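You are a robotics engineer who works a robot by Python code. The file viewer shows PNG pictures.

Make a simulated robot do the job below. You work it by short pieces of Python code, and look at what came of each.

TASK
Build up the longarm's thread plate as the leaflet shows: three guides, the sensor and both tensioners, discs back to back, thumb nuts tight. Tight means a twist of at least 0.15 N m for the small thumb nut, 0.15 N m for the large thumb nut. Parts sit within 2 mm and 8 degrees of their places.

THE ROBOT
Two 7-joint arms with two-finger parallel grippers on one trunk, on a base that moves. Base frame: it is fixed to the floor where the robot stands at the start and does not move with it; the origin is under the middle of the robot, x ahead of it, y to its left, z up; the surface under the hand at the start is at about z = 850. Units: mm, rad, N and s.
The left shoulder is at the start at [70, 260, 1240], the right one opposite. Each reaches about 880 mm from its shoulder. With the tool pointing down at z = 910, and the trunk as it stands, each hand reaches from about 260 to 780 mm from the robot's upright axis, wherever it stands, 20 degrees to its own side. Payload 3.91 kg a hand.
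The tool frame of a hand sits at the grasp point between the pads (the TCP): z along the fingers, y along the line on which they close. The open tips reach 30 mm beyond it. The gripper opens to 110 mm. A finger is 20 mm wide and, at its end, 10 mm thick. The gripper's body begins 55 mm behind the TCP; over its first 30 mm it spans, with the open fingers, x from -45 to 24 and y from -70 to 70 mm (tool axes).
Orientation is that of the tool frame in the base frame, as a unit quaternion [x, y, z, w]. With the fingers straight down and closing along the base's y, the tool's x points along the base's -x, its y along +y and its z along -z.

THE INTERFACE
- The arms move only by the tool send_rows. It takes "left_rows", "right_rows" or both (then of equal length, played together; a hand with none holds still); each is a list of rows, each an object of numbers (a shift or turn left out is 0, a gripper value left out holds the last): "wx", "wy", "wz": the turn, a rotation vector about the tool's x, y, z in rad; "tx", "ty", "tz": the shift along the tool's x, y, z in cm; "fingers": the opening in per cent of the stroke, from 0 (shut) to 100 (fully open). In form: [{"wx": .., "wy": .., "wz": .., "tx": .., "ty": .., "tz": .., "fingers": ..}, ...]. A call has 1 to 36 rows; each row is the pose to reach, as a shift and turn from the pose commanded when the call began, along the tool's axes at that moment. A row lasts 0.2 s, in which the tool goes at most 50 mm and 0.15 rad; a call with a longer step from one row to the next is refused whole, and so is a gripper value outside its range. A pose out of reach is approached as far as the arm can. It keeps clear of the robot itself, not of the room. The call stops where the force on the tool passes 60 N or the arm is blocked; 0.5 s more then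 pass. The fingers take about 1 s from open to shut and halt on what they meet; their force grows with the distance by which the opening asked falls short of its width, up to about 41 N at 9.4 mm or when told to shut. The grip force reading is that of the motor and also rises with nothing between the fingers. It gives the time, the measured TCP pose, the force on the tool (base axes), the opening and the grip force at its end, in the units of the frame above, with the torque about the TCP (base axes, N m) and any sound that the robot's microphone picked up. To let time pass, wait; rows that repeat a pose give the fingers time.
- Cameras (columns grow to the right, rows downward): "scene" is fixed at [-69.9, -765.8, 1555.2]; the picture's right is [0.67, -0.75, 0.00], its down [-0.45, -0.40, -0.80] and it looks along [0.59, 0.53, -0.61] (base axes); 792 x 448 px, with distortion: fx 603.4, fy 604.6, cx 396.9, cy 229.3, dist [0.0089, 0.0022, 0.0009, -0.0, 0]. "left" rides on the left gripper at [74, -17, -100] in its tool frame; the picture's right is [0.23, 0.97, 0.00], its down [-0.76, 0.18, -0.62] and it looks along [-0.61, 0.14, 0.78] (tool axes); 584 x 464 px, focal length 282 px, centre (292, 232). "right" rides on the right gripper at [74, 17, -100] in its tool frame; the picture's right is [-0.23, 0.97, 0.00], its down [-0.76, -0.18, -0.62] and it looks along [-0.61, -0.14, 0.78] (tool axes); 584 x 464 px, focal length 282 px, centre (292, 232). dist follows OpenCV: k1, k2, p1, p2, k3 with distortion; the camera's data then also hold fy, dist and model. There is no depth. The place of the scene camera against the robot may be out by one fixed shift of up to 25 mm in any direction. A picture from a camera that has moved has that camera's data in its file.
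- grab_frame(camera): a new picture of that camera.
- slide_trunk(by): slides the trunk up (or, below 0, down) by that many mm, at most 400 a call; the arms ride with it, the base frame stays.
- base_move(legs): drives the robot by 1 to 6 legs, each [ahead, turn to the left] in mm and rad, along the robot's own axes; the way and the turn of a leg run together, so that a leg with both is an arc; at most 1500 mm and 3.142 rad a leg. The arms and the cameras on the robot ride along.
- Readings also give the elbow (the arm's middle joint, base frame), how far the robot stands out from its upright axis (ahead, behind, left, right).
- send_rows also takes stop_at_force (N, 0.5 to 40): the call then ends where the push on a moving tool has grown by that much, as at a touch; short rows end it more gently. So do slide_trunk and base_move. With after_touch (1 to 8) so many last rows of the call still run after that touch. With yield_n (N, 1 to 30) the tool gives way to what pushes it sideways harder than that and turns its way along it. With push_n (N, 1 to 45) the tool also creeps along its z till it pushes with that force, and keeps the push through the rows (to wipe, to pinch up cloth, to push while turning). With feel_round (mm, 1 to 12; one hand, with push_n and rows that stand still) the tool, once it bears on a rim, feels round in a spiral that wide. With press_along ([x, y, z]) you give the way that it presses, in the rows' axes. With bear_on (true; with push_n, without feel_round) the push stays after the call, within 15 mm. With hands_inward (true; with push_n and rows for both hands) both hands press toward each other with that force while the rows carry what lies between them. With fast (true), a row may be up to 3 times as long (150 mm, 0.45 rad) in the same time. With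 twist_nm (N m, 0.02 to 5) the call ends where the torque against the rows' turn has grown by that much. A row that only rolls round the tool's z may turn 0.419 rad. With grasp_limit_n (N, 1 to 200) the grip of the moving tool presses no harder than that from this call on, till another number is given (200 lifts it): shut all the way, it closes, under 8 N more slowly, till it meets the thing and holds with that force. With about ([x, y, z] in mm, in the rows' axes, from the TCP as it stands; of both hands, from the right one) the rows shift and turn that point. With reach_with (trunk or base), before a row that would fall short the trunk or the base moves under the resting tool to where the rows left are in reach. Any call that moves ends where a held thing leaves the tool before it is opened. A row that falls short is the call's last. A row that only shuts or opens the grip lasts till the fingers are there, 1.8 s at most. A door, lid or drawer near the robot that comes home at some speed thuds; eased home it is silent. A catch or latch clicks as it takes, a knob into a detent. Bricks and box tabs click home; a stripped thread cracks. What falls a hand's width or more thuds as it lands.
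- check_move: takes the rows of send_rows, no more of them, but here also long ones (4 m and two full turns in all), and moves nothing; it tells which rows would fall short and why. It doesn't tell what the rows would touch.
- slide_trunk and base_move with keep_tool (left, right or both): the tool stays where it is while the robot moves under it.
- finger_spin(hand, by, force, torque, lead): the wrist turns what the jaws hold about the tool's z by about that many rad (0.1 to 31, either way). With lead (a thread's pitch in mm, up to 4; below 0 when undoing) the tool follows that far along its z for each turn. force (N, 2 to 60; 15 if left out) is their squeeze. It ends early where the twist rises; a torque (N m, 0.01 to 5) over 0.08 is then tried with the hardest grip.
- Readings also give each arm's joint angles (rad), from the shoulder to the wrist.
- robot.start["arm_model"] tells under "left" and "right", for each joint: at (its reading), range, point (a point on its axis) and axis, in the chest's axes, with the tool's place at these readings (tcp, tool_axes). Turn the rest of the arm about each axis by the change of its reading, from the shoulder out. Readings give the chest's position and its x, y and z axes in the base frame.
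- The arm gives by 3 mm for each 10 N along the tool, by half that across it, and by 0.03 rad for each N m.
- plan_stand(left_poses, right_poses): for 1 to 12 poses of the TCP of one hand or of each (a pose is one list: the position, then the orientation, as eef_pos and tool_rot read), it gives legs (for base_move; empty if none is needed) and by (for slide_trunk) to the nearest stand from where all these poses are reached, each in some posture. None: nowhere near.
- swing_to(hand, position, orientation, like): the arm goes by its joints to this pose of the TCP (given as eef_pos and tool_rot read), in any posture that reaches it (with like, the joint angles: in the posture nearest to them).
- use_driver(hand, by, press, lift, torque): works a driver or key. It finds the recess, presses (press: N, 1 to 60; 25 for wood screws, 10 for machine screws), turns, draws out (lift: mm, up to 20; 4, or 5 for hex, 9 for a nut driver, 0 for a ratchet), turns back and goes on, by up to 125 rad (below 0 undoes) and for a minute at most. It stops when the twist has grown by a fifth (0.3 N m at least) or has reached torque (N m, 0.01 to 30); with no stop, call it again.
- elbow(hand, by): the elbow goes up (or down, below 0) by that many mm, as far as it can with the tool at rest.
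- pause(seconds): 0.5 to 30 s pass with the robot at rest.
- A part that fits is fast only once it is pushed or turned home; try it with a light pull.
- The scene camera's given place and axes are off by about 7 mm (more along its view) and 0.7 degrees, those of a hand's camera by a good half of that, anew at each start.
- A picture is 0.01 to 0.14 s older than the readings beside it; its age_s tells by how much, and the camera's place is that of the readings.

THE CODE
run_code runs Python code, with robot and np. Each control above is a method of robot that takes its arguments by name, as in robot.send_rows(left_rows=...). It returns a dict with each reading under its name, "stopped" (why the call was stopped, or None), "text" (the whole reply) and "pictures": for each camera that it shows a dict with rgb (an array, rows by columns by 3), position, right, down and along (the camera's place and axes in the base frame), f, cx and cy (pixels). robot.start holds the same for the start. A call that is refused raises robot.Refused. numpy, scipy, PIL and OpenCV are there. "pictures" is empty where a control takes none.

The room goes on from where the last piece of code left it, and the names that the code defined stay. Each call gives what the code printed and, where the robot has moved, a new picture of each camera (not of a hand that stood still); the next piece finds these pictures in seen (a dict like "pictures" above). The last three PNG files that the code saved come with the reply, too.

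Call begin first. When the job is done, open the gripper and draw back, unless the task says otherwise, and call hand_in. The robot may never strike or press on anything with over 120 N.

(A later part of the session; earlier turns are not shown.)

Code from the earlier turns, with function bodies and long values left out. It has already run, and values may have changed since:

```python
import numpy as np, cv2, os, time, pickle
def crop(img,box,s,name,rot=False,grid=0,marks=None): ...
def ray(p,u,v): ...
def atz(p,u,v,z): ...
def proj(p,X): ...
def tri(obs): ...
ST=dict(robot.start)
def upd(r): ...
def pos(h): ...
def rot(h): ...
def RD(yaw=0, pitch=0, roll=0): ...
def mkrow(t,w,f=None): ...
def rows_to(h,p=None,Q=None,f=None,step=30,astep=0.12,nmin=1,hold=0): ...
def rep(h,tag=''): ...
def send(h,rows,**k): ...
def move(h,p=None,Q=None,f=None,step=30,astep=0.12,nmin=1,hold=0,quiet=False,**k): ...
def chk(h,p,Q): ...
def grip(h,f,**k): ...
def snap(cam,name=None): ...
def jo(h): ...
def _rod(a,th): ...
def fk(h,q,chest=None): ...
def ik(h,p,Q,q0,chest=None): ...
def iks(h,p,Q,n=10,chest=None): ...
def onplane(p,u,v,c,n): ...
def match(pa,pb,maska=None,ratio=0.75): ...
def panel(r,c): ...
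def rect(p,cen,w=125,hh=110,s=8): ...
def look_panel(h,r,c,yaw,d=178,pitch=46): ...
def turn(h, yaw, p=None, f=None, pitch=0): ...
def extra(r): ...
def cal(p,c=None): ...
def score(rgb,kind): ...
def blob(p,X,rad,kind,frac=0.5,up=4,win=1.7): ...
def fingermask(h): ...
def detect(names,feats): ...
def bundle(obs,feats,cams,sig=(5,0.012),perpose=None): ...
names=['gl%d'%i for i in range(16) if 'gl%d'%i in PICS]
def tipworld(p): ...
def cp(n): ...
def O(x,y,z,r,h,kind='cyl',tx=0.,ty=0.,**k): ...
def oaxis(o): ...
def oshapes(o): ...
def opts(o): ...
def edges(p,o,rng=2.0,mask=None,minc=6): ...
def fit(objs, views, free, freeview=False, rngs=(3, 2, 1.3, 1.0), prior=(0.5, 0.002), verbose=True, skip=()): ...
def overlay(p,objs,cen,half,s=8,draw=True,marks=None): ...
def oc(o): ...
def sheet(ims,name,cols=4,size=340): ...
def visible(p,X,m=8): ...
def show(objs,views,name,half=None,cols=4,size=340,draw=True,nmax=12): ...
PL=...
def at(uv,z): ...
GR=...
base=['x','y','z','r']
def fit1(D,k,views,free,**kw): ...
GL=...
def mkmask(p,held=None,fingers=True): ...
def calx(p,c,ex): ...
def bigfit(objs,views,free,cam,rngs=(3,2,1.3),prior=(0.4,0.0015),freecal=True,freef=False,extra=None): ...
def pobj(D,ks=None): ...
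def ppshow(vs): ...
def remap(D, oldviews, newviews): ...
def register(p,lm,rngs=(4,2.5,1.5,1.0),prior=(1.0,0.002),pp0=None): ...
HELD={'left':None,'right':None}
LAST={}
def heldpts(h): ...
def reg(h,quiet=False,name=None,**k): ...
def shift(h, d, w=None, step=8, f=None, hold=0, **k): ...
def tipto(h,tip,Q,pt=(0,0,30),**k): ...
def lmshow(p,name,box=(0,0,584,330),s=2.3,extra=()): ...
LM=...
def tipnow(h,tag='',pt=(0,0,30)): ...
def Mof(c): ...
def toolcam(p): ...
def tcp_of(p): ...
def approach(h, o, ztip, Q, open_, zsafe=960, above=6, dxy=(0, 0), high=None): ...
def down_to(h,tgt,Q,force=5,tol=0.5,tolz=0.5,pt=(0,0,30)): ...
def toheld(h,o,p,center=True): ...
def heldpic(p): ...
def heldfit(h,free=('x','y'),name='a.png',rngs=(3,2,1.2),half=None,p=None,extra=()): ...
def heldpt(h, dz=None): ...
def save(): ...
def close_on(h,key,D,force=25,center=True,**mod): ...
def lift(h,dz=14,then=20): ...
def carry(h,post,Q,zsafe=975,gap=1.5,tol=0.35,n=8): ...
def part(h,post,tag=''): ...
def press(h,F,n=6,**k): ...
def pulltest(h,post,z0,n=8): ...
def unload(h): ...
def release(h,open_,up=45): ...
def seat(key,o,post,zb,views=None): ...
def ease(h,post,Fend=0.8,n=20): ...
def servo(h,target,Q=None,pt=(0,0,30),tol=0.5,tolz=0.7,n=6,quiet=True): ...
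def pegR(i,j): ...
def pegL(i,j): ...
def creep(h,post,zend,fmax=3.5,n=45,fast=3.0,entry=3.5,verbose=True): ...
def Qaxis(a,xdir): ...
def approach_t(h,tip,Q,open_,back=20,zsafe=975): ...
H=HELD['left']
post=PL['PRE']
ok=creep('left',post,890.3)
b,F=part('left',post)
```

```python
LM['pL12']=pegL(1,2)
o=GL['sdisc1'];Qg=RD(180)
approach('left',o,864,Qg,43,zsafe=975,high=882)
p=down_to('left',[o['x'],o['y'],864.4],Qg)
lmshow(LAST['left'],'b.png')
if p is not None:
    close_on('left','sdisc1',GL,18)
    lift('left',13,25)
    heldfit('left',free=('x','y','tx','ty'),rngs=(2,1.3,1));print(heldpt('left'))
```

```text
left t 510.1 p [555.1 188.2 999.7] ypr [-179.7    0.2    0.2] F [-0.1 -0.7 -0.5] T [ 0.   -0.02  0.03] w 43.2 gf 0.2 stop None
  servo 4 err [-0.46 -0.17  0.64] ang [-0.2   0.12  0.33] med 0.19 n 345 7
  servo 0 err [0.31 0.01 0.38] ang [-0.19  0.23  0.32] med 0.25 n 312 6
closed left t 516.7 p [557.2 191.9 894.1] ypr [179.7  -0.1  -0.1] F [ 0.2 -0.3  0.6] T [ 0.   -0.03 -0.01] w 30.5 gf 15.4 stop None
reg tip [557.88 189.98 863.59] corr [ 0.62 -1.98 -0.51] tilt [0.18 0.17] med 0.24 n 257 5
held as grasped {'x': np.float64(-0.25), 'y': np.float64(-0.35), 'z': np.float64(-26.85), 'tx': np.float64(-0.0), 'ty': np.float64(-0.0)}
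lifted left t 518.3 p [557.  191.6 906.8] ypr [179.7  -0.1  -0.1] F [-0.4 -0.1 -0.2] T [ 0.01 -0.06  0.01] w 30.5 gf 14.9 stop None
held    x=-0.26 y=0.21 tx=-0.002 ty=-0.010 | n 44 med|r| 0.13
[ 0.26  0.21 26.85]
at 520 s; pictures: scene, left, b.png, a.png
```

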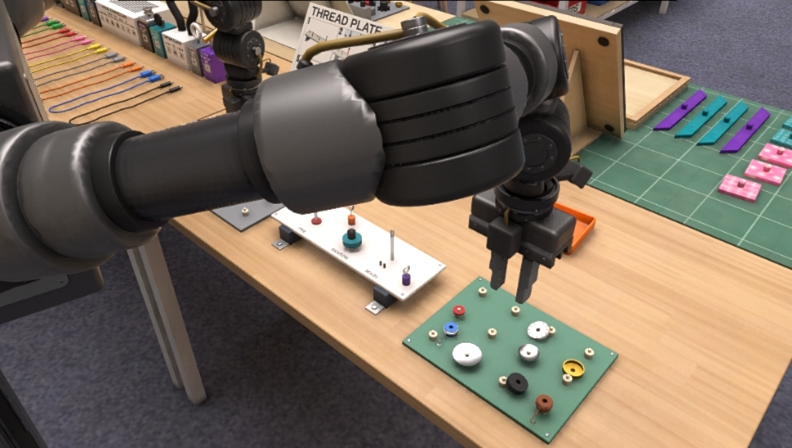

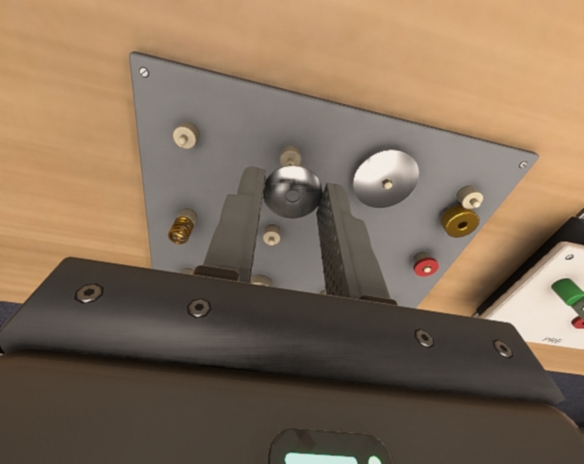

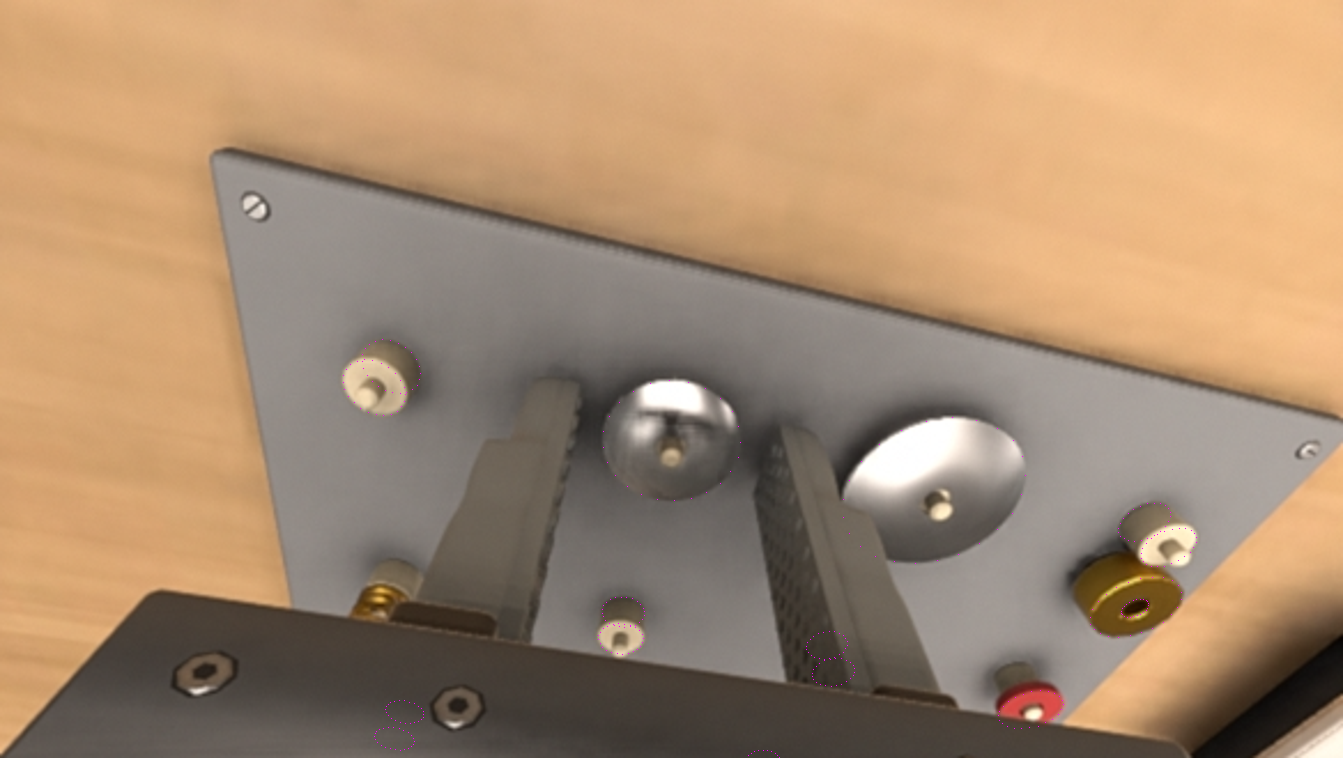

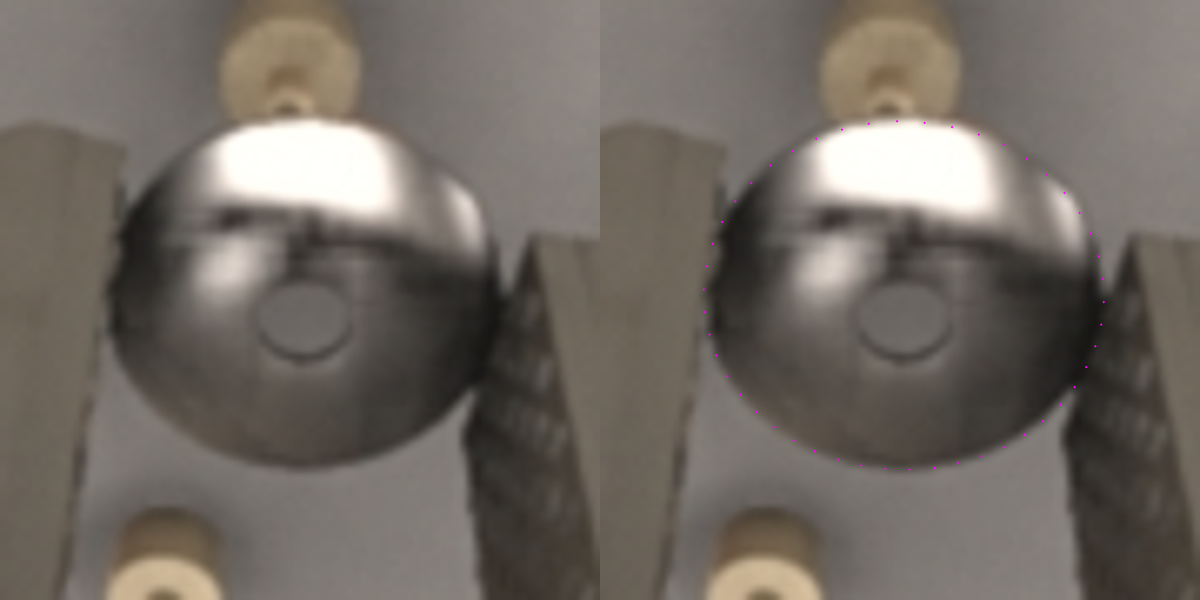

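```python
HELD['left'].update(tx=0.,ty=0.)
def creep(h,post,zend,fmax=3.5,n=45,fast=3.0,entry=3.5,verbose=False):
    for i in range(n):
        p=LAST[h];b=p['T']+p['Q'].apply(heldpt(h));e=np.array([post['x'],post['y']])-b[:2]
        if b[2]<zend+0.3: return True
        F=np.array(ST[h+'_wrist_force'])
        step=1.0 if b[2]>post['z']-entry else min(fast,max(1.0,(b[2]-zend)/2))
        if b[2]>post['z']-0.5 and np.linalg.norm(e)>0.65 and i<12: step=0.0
        lat=0.5*e+0.1*np.where(abs(F[:2])>1.2,F[:2],0)
        r=shift(h,[*lat,-min(step,b[2]-zend+0.2)],step=1.5,hold=1);extra(r);b,F=part(h,post,i)
        if F[2]>fmax or np.hypot(*F[:2])>7 or r['stopped']: return False
    return False
post=PL['PRE']
carry('left',post,RD(178),gap=0.5)
ok=creep('left',post,891.8,entry=5);print(ok)
heldfit('left',free=(),name='b.png')
b,F=part('left',post)
if b[2]<892.8:
    release('left',43,50)
    LM.pop('feltA');LM['sdisc1']=O(post['x'],post['y'],890.3,15.5,0,'ring');LM['PRE']=dict(PL['PRE'],h=26);LM['pL22']=pegL(2,2)
    p=reg('left');lmshow(p,'a.png',box=(150,50,450,250),s=4)
```

```text
left t 523.4 p [ 480.1  -86.2 1005.8] ypr [178.2  -0.    0.1] F [ 0.1 -0.1  0.2] T [0.01 0.02 0.  ] w 30.5 gf 14.6 stop None
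  servo 1 err [-0.34  0.24 -0.52] ang [-0.18 -0.32  0.27] med 0.26 n 578 16
  servo 5 err [-0.17  0.23  0.4 ] ang [-0.18 -0.28  0.31] med 0.25 n 537 13
0 off [ 0.31 -0.49] bottom z 921.79 (below top 0.15) F [-0.5  0.2  0.1] w 30.5 med 0.26 13
1 off [ 0.49 -0.79] bottom z 920.37 (below top 1.56) F [ 0.  -0.2  0. ] w 30.5 med 0.27 13
2 off [-0.02 -1.22] bottom z 920.18 (below top 1.75) F [-0.4  0.1  0.4] w 30.5 med 0.27 13
3 off [ 0.08 -0.33] bottom z 920.01 (below top 1.93) F [-0.5  0.  -0.1] w 30.5 med 0.28 13
4 off [-0.48  0.34] bottom z 918.73 (below top 3.20) F [ 0.  -0.5 -0.4] w 30.5 med 0.26 13
5 off [-0.26  0.21] bottom z 917.46 (below top 4.47) F [-0.2  0.4 -0.5] w 30.5 med 0.27 13
6 off [-0.28  0.12] bottom z 916.39 (below top 5.54) F [0.2 0.1 0. ] w 30.5 med 0.26 13
7 off [-0.48  0.37] bottom z 912.38 (below top 9.56) F [ 0.9  0.  -0.4] w 30.5 med 0.25 13
8 off [-0.92  0.4 ] bottom z 910.27 (below top 11.66) F [-0.3  0.3 -0.5] w 30.5 med 0.25 12
9 off [0.1  0.81] bottom z 906.61 (below top 15.32) F [-0.4 -0.7 -0.2] w 30.5 med 0.27 11
10 off [ 0.03 -0.18] bottom z 903.40 (below top 18.53) F [-3.8  0.2 -0.2] w 30.5 med 0.27 11
11 off [ 0.15 -0.02] bottom z 902.12 (below top 19.81) F [-0.8  0.  -0.2] w 30.5 med 0.27 10
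12 off [ 0.03 -0.38] bottom z 898.46 (below top 23.48) F [-1.5  1.3  0.3] w 30.5 med 0.28 11
13 off [-0.04 -0.46] bottom z 894.46 (below top 27.48) F [-1.6  0.4 -0.7] w 30.5 med 0.29 11
14 off [-0.07 -0.47] bottom z 892.24 (below top 29.69) F [-1.7  0.7  0.3] w 30.5 med 0.27 11
15 off [-0.05  0.49] bottom z 892.07 (below top 29.87) F [-0.8 -1.1  0.2] w 30.5 med 0.28 11
True
 off [-0.05  0.49] bottom z 892.06 (below top 29.88) F [-0.8 -1.1  0.2] w 30.5 med 0.28 11
reg tip [481.2  -86.69 940.32] corr [ 0.58 -0.91 -0.38] tilt [-0.25  0.24] med 0.25 n 665 17
at 543 s; pictures: scene, left, b.png, a.png
```

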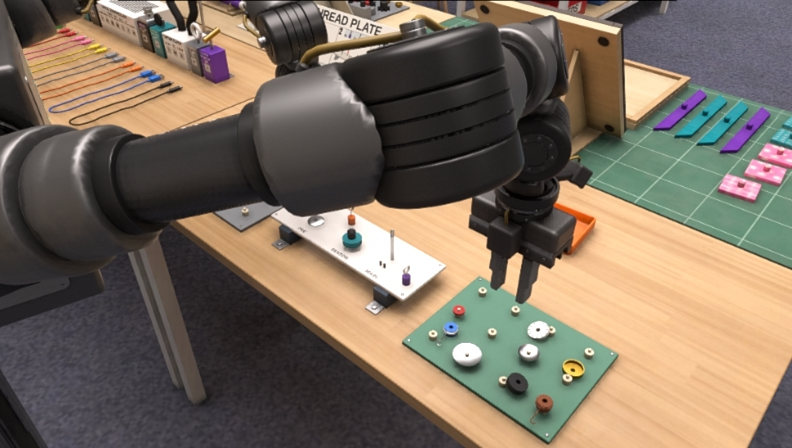

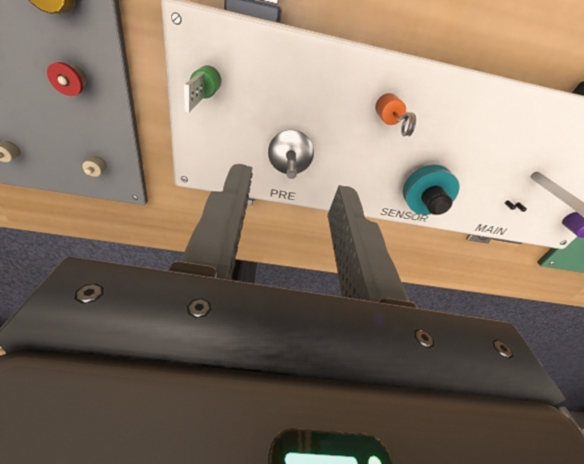

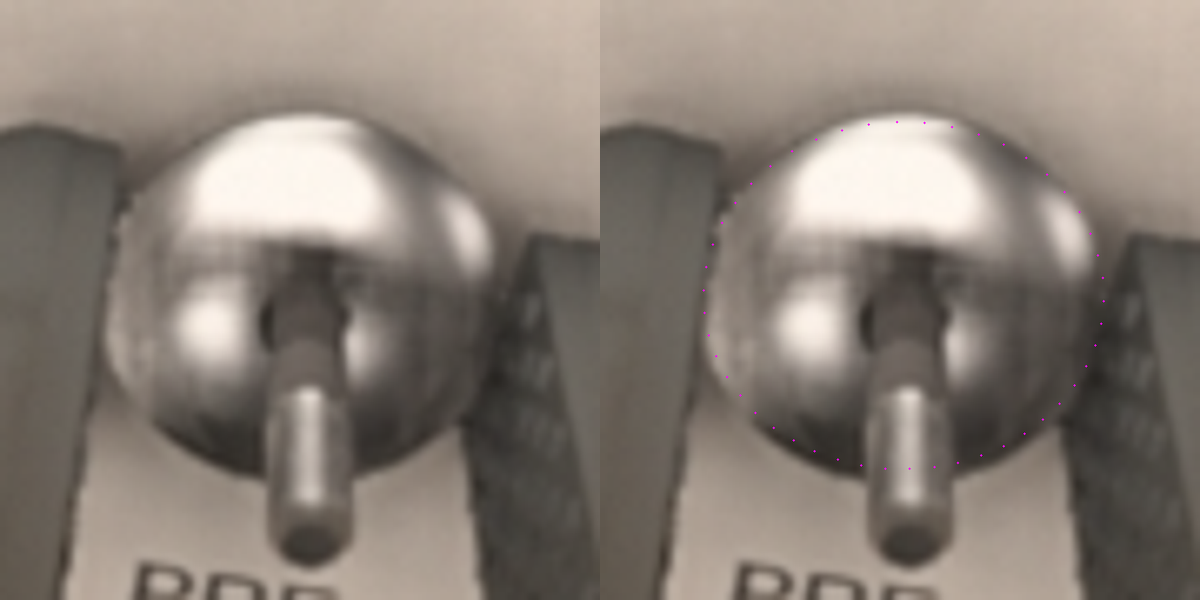

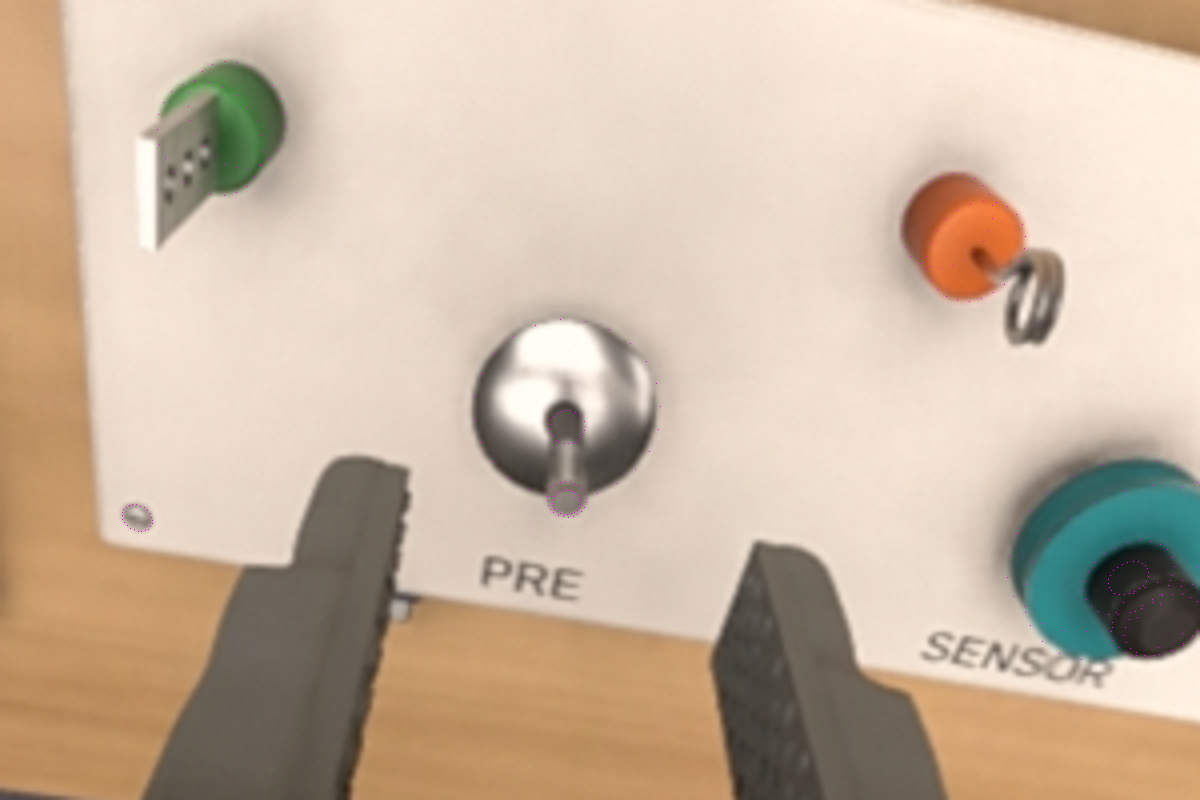

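```python
shift('left',[0,0,40],step=15);move('left',[500,230,1020],RD(180))
o=GR['sdisc2'];Qg=RD(180)
approach('right',o,869,Qg,43,zsafe=975,high=884)
p=down_to('right',[o['x'],o['y'],869.6],Qg)
lmshow(LAST['right'],'b.png')
if p is not None:
    close_on('right','sdisc2',GR,22)
    lift('right',13,25)
    heldfit('right',free=('x','y','tx','ty'),rngs=(2,1.3,1));print(heldpt('right'))
```

```text
left t 546.7 p [ 496.5  229.2 1019.5] ypr [-179.8   -0.2    0.1] F [0.4 0.6 0. ] T [-0.01  0.   -0.01] w 43.2 gf 0.0 stop None
 right t 547.7 p [ 495.  -532.8 1005.4] ypr [-179.9    0.2   -0.1] F [-0.6 -0.3  0. ] T [ 0.01 -0.02  0.01] w 43.4 gf 0.1 stop None
  servo 1 err [-0.31 -0.45 -0.46] ang [-0.03  0.01 -0.15] med 0.23 n 751 15
  servo 4 err [-0.8  -0.16 -0.2 ] ang [-0.05  0.04 -0.11] med 0.24 n 737 14
closed right t 554.5 p [ 492.2 -531.3  899.6] ypr [179.9   0.1   0. ] F [ 0.1 -1.5 -0.6] T [-0.02 -0.01 -0.04] w 30.0 gf 19.2 stop None
reg tip [ 491.61 -532.93  869.32] corr [-0.53 -1.63 -0.28] tilt [-0.04  0.03] med 0.24 n 640 13
held as grasped {'x': np.float64(0.48), 'y': np.float64(0.28), 'z': np.float64(-27.39), 'tx': np.float64(0.0), 'ty': np.float64(-0.0)}
lifted right t 556.0 p [ 491.8 -532.4  912.4] ypr [179.9  -0.    0. ] F [ 0.1  0.5 -1.2] T [ 0.   -0.03 -0.01] w 30.0 gf 19.3 stop None
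held    x=-0.11 y=0.14 tx=-0.055 ty=0.004 | n 41 med|r| 0.13
[ 0.11  0.14 27.39]
at 557 s; pictures: scene, right, left, b.png, a.png
```

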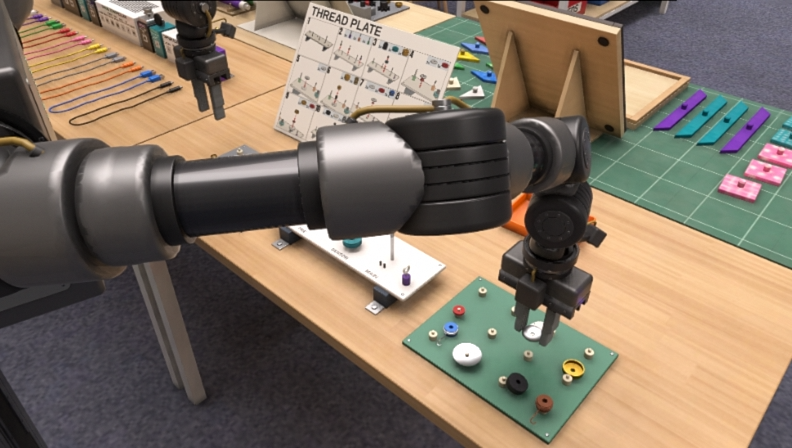

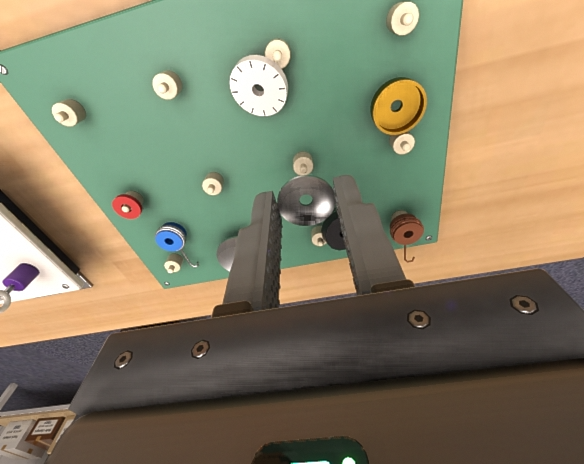

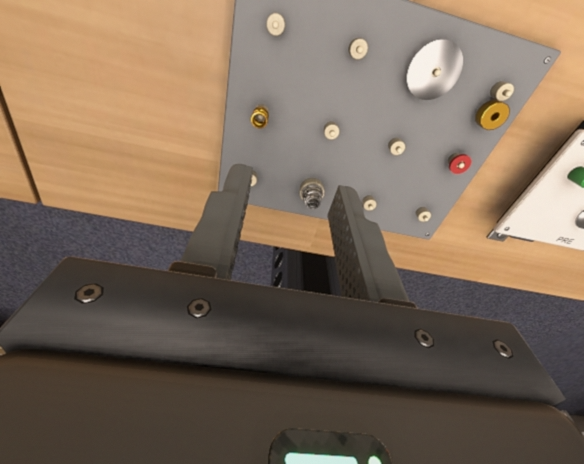

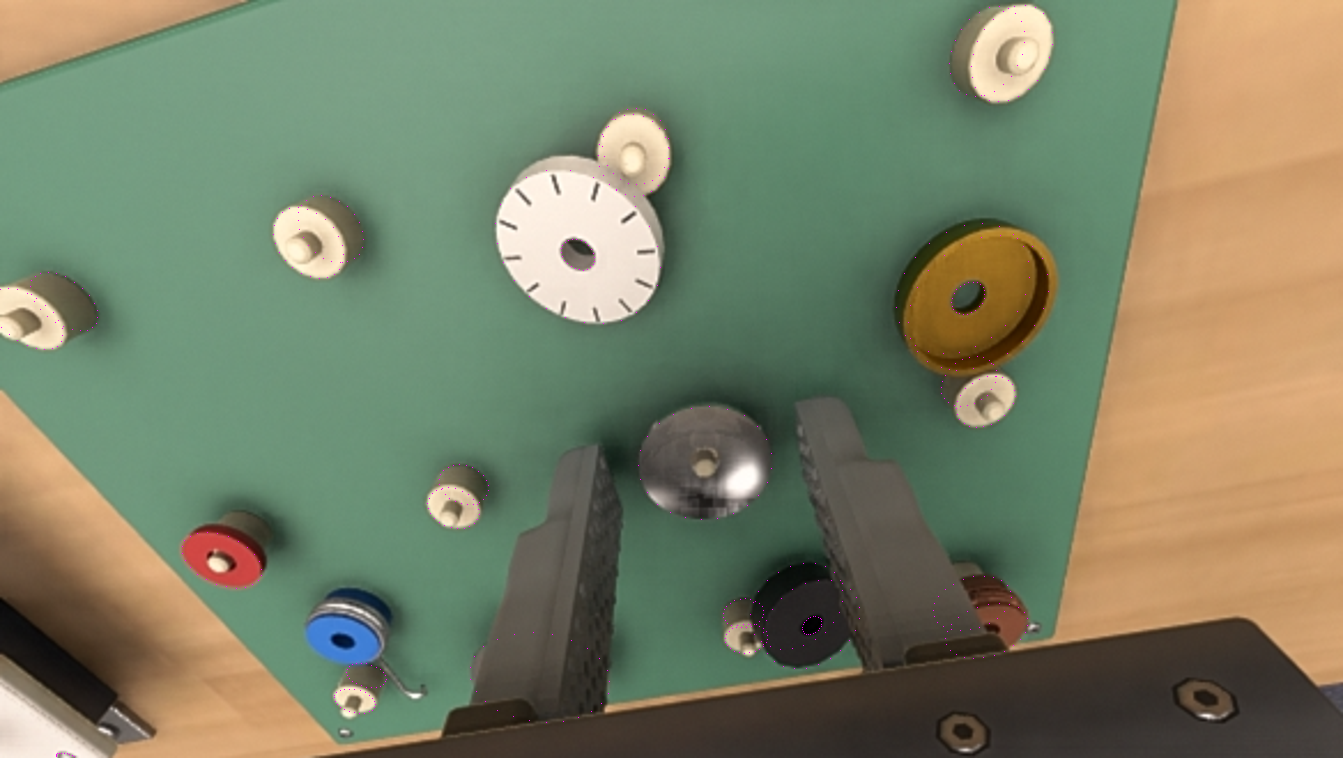

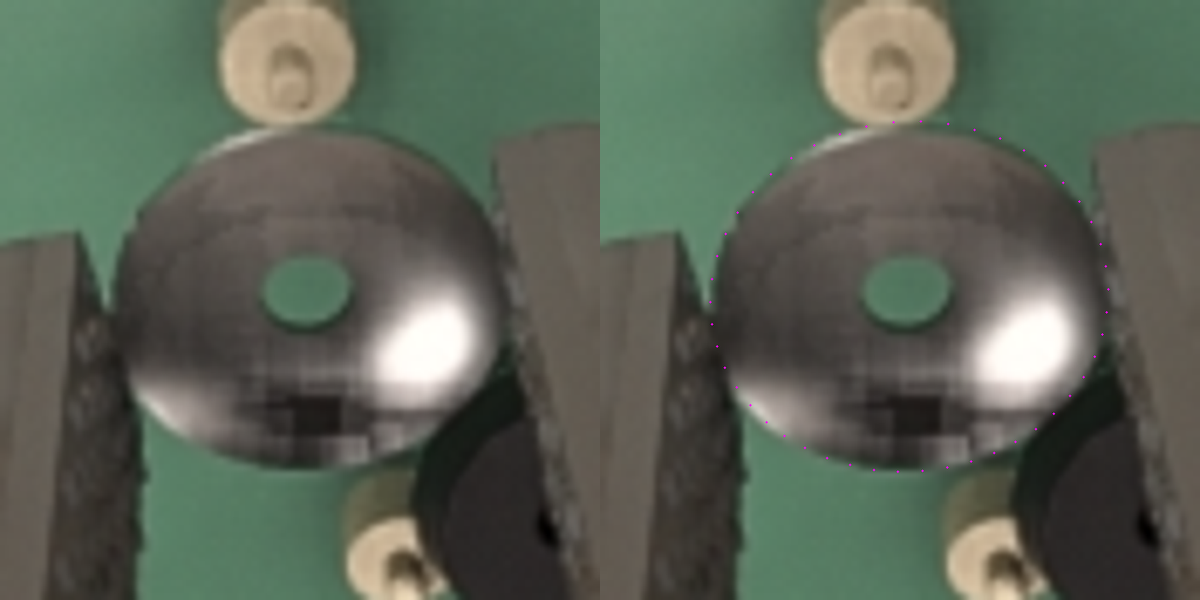

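```python
H=HELD['right'];H.update(tx=0.,ty=0.,kind='cyl',h=1.1);heldfit('right',rngs=(1.5,1),name='b.png');H.update(kind='ring',h=3.7)
LM['pR12']=pegR(1,2)
post=PL['PRE']
carry('right',post,RD(178),gap=1.5)
ok=creep('right',post,893.4,entry=4);print(ok)
heldfit('right',free=(),name='b.png')
b,F=part('right',post)
if b[2]<894.6:
    release('right',43,50)
    LM.pop('sdisc1');LM['sdisc2']=O(post['x'],post['y'],896.9,15.45,0,'ring');LM['PRE']=dict(PL['PRE'],h=24)
    p=reg('right');lmshow(p,'a.png',box=(150,50,450,250),s=4)
```

```text
held    x=0.21 y=0.08 | n 43 med|r| 0.29
 right t 562.3 p [ 483.6  -87.  1001.2] ypr [178.2  -0.2   0.1] F [ 0.1  0.4 -0.7] T [-0.02 -0.02  0.  ] w 30.0 gf 19.3 stop None
  servo 3 err [-0.28 -0.1  -0.32] ang [-0.08  0.36  0.46] med 0.26 n 679 16
  servo 8 err [ 0.09 -0.17  0.25] ang [-0.07  0.32  0.46] med 0.26 n 652 12
0 off [0.19 0.35] bottom z 922.86 (below top -0.93) F [-0.4  0.7 -0.4] w 30.0 med 0.26 12
1 off [ 1.06 -0.16] bottom z 921.43 (below top 0.50) F [ 0.   0.  -0.2] w 30.0 med 0.26 12
2 off [ 0.66 -0.75] bottom z 921.24 (below top 0.69) F [ 0.1  0.4 -0.3] w 30.0 med 0.26 12
3 off [0.24 0.2 ] bottom z 921.03 (below top 0.90) F [ 1.1  0.1 -0.1] w 30.0 med 0.26 12
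4 off [0.2  0.06] bottom z 920.22 (below top 1.72) F [-0.5  0.2 -0.1] w 30.0 med 0.26 12
5 off [ 0.03 -0.21] bottom z 917.91 (below top 4.02) F [ 0.4 -0.5  1.1] w 30.0 med 0.27 12
6 off [-0.88 -0.61] bottom z 915.86 (below top 6.07) F [1.4 1.2 1.1] w 30.0 med 0.28 12
7 off [-0.74  0.09] bottom z 912.37 (below top 9.57) F [-0.4 -0.2  0.9] w 30.0 med 0.27 12
8 off [-0.15  0.8 ] bottom z 910.52 (below top 11.42) F [ 0.5 -0.1  0.2] w 30.0 med 0.25 12
9 off [-0.19  0.5 ] bottom z 907.13 (below top 14.81) F [-1.1  0.3  0.6] w 30.0 med 0.27 12
10 off [-0.7  -0.11] bottom z 904.38 (below top 17.55) F [-0.8  0.4 -0.4] w 30.0 med 0.27 12
11 off [-0.25  0.09] bottom z 900.44 (below top 21.49) F [ 0.  -0.5 -0.8] w 30.0 med 0.26 12
12 off [0.35 0.48] bottom z 897.33 (below top 24.60) F [-0.7  0.1 -0.1] w 30.0 med 0.28 13
13 off [ 0.58 -0.01] bottom z 896.31 (below top 25.62) F [-1.4 -0.2  1.3] w 30.0 med 0.28 13
14 off [ 0.18 -0.49] bottom z 894.74 (below top 27.20) F [ 0.8 -1.2  0. ] w 30.0 med 0.27 13
15 off [ 0.51 -0.18] bottom z 893.35 (below top 28.58) F [-0.4  0.1  0.9] w 30.0 med 0.29 13
True
 off [ 0.51 -0.18] bottom z 893.36 (below top 28.58) F [-0.4  0.1  0.9] w 30.0 med 0.30 13
reg tip [481.04 -87.01 945.73] corr [-1.11 -0.83 -0.47] tilt [0.01 0.34] med 0.25 n 776 17
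at 585 s; pictures: scene, right, b.png, a.png
```

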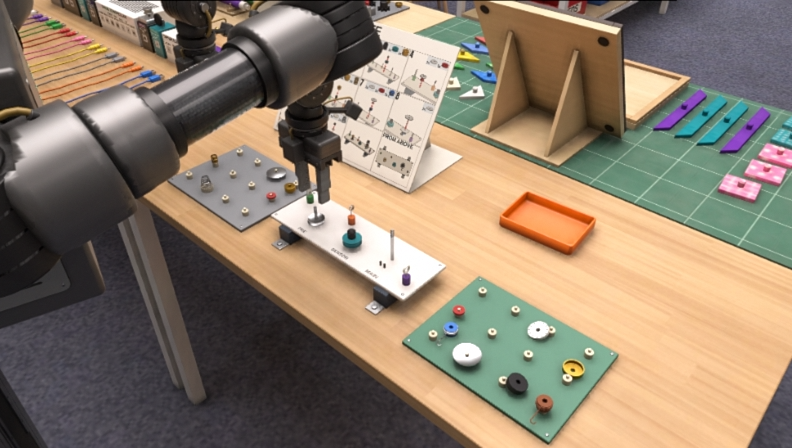

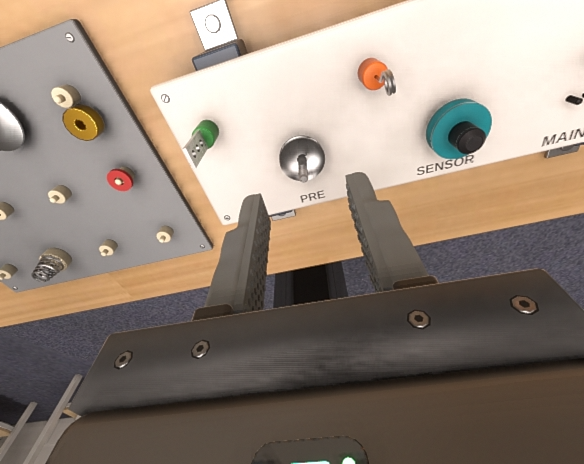

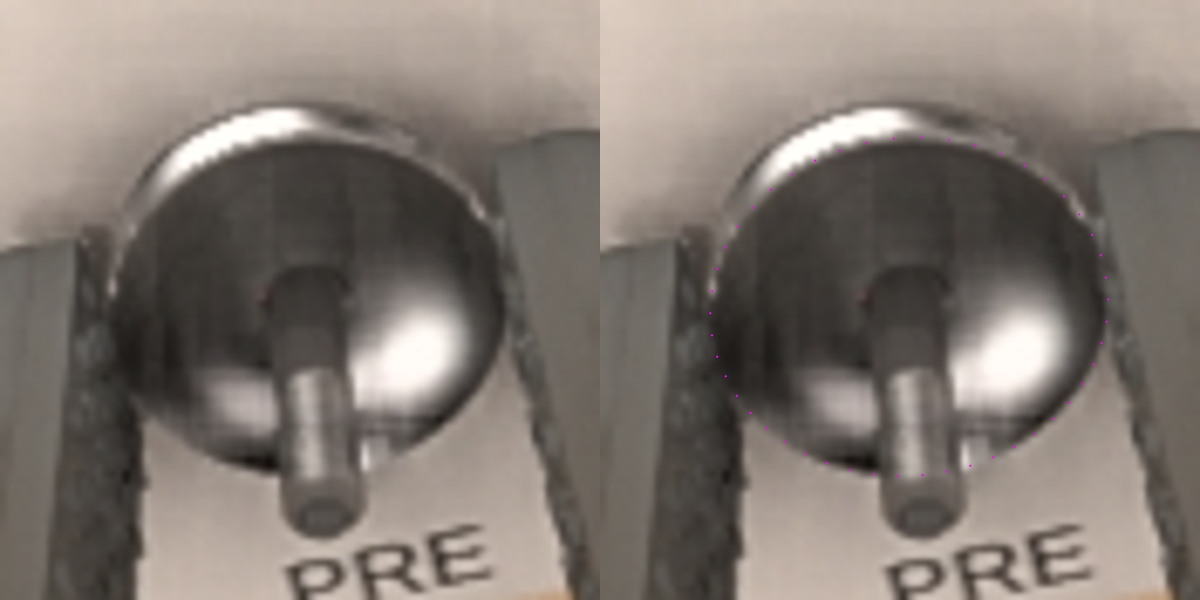

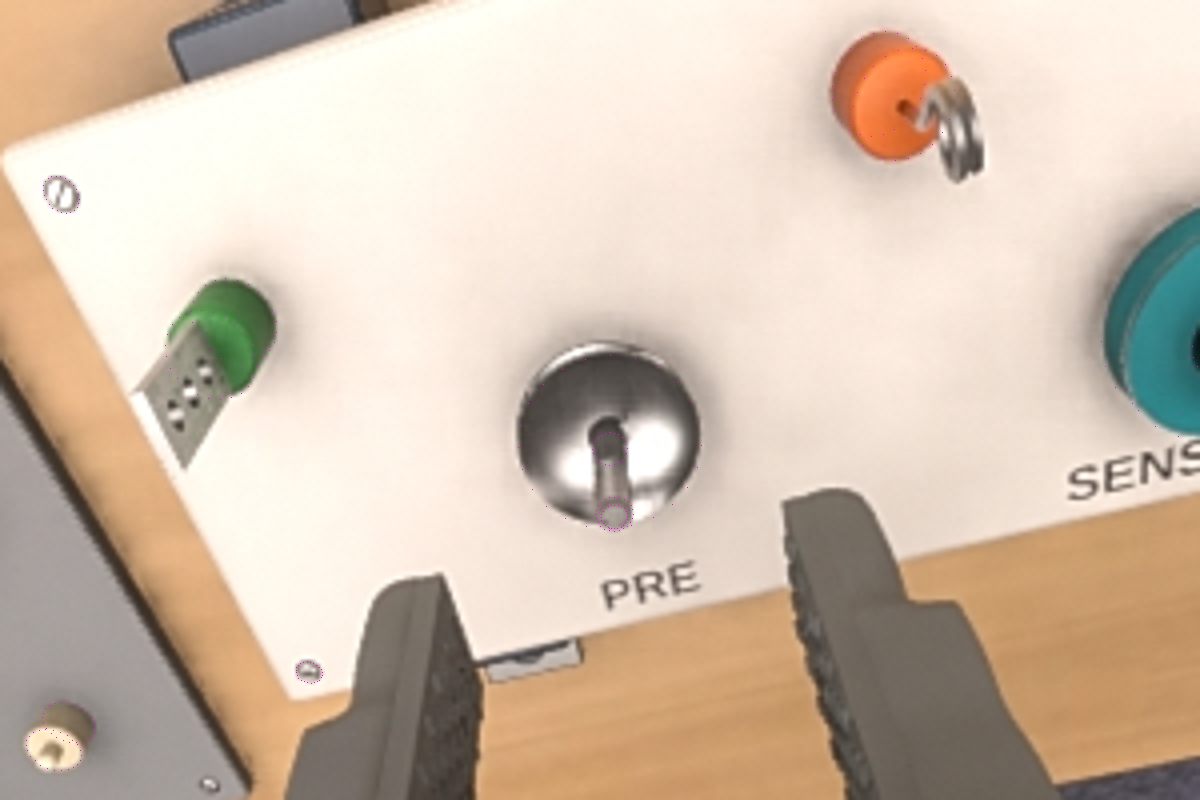

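```python
shift('right',[0,0,45],step=15);move('right',[450,-480,1040],RD(180));save()
pg=pegL(1,3);print(pg)
GL['spring']=O(pg['x'],pg['y'],885,6.3,16.8)
fit1(GL,'spring',names,['x','y','z','r'],rngs=(2.5,1.5,1));show([GL['spring']],names,'b.png',half=18,nmax=8)
pg=pegL(0,2);GL['cone']=O(pg['x'],pg['y'],892,11,24,'cone',r2=6);D={'pc':O(pg['x'],pg['y'],868.15,12.5,10.4)}
fit1(D,'pc',names,base+['h'],rngs=(2.5,1.5,1))
show([GL['cone'],D['pc']],[n for n in names if n in('gl3','gl4','gl5','gl7','gl8','gl11','gl12','gl15')],'c.png',half=24,nmax=8)
```

```text
right t 589.1 p [ 450.7 -476.8 1039.7] ypr [179.9  -0.    0.2] F [-0.5  0.3  0.7] T [ 0.    0.01 -0.01] w 43.1 gf 0.0 stop None
{'x': 494.36, 'y': 254.74, 'z': 868.15, 'r': 6.3, 'h': 10.6, 'kind': 'cyl', 'tx': 0.0, 'ty': 0.0}
spring  x=494.20 y=254.36 z=884.11 r=5.68 | n 631 med|r| 0.46
pc      x=430.14 y=190.92 z=867.26 r=12.16 h=9.81 | n 670 med|r| 0.29
at 589 s; pictures: scene, right, b.png, c.png
```

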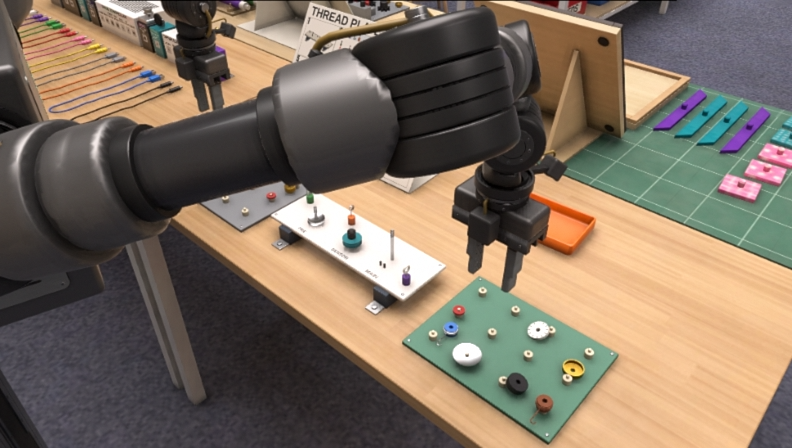

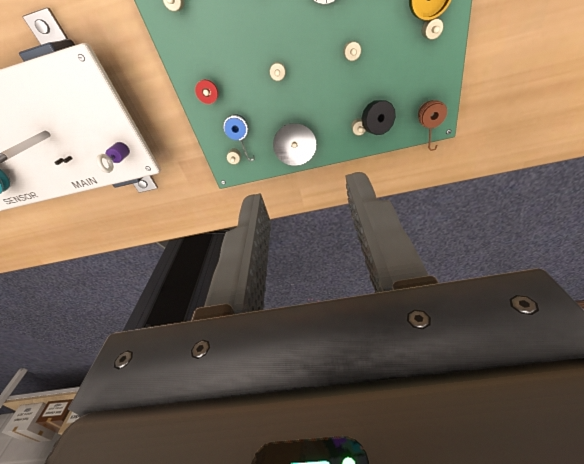

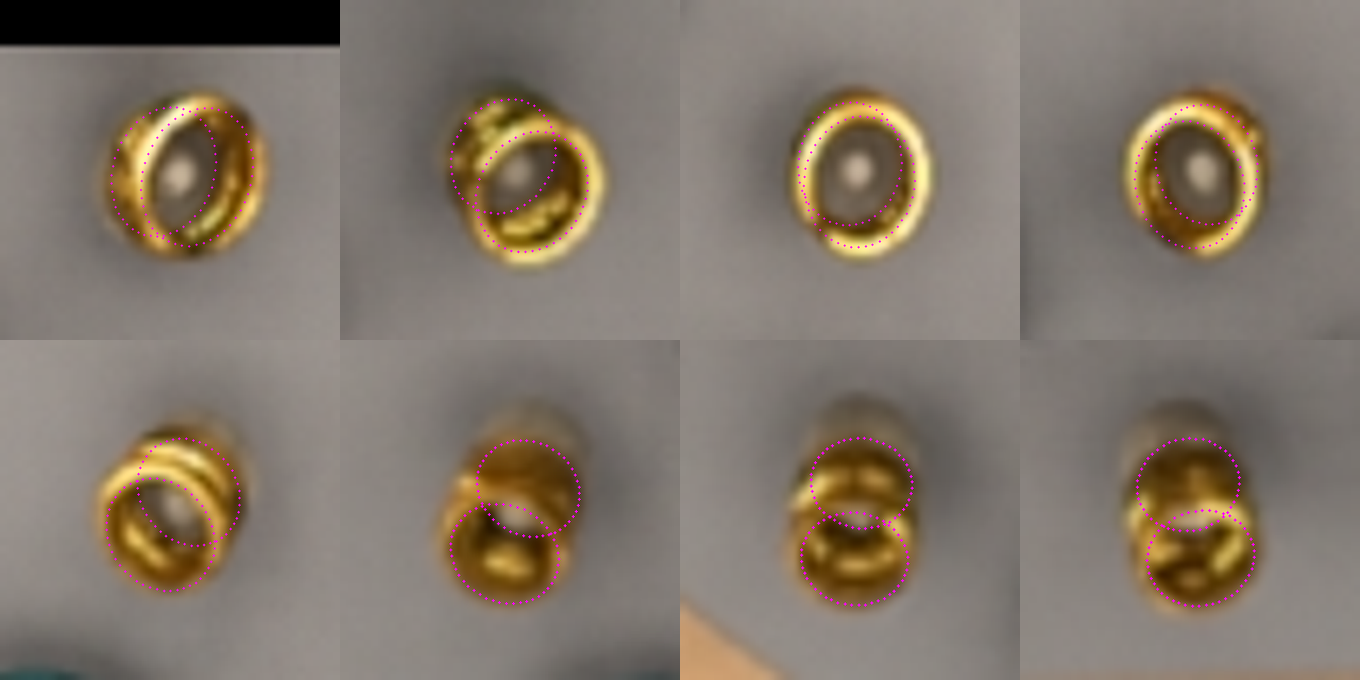

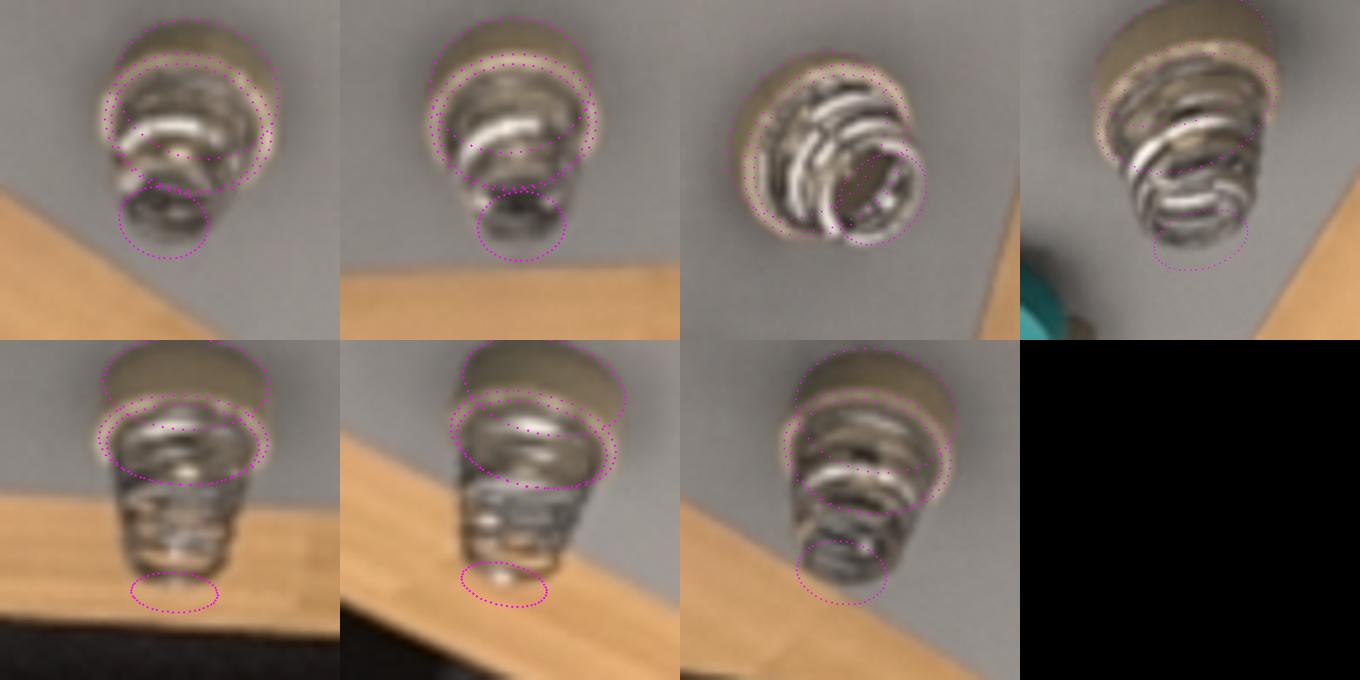

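```python
GL['spring']=O(494.3,254.5,884.15,6.5,16)
LM['pL02']=dict(D['pc'],z=868.15,h=10.5,r=12.3)
o=GL['spring'];Qg=RD(180)
approach('left',o,872,Qg,26,zsafe=975,high=895)
p=down_to('left',[o['x'],o['y'],872.6],Qg)
lmshow(LAST['left'],'b.png')
if p is not None:
    close_on('left','spring',GL,16)
    lift('left',14,25)
    heldfit('left',free=());print(heldpt('left'))
```

```text
left t 590.4 p [ 494.3  254.8 1004. ] ypr [-179.7    0.     0.1] F [ 0.9 -0.5  0.4] T [-0.02  0.03  0.02] w 27.5 gf 0.0 stop None
  servo 3 err [ 0.19 -0.5   0.48] ang [-0.03 -0.04  0.37] med 0.16 n 425 9
  servo 4 err [0.1  0.73 0.19] ang [-0.07  0.01  0.37] med 0.18 n 337 9
closed left t 599.1 p [493.7 256.5 902.4] ypr [179.5  -0.    0.1] F [ 0.1  0.4 -0.4] T [0.01 0.02 0.  ] w 13.0 gf 15.9 stop None
reg tip [494.14 254.28 872.59] corr [ 0.44 -2.16  0.19] tilt [0.   0.05] med 0.18 n 307 8
held as grasped {'x': np.float64(-0.16), 'y': np.float64(-0.23), 'z': np.float64(-18.44), 'tx': np.float64(-0.0), 'ty': np.float64(-0.0)}
lifted left t 600.7 p [494.3 256.  915.9] ypr [179.5   0.1   0.1] F [-0.4  0.  -0.2] T [ 0.01  0.04 -0.02] w 13.0 gf 15.7 stop None
[ 0.16  0.   34.44]
at 602 s; pictures: scene, left, b.png, a.png
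```

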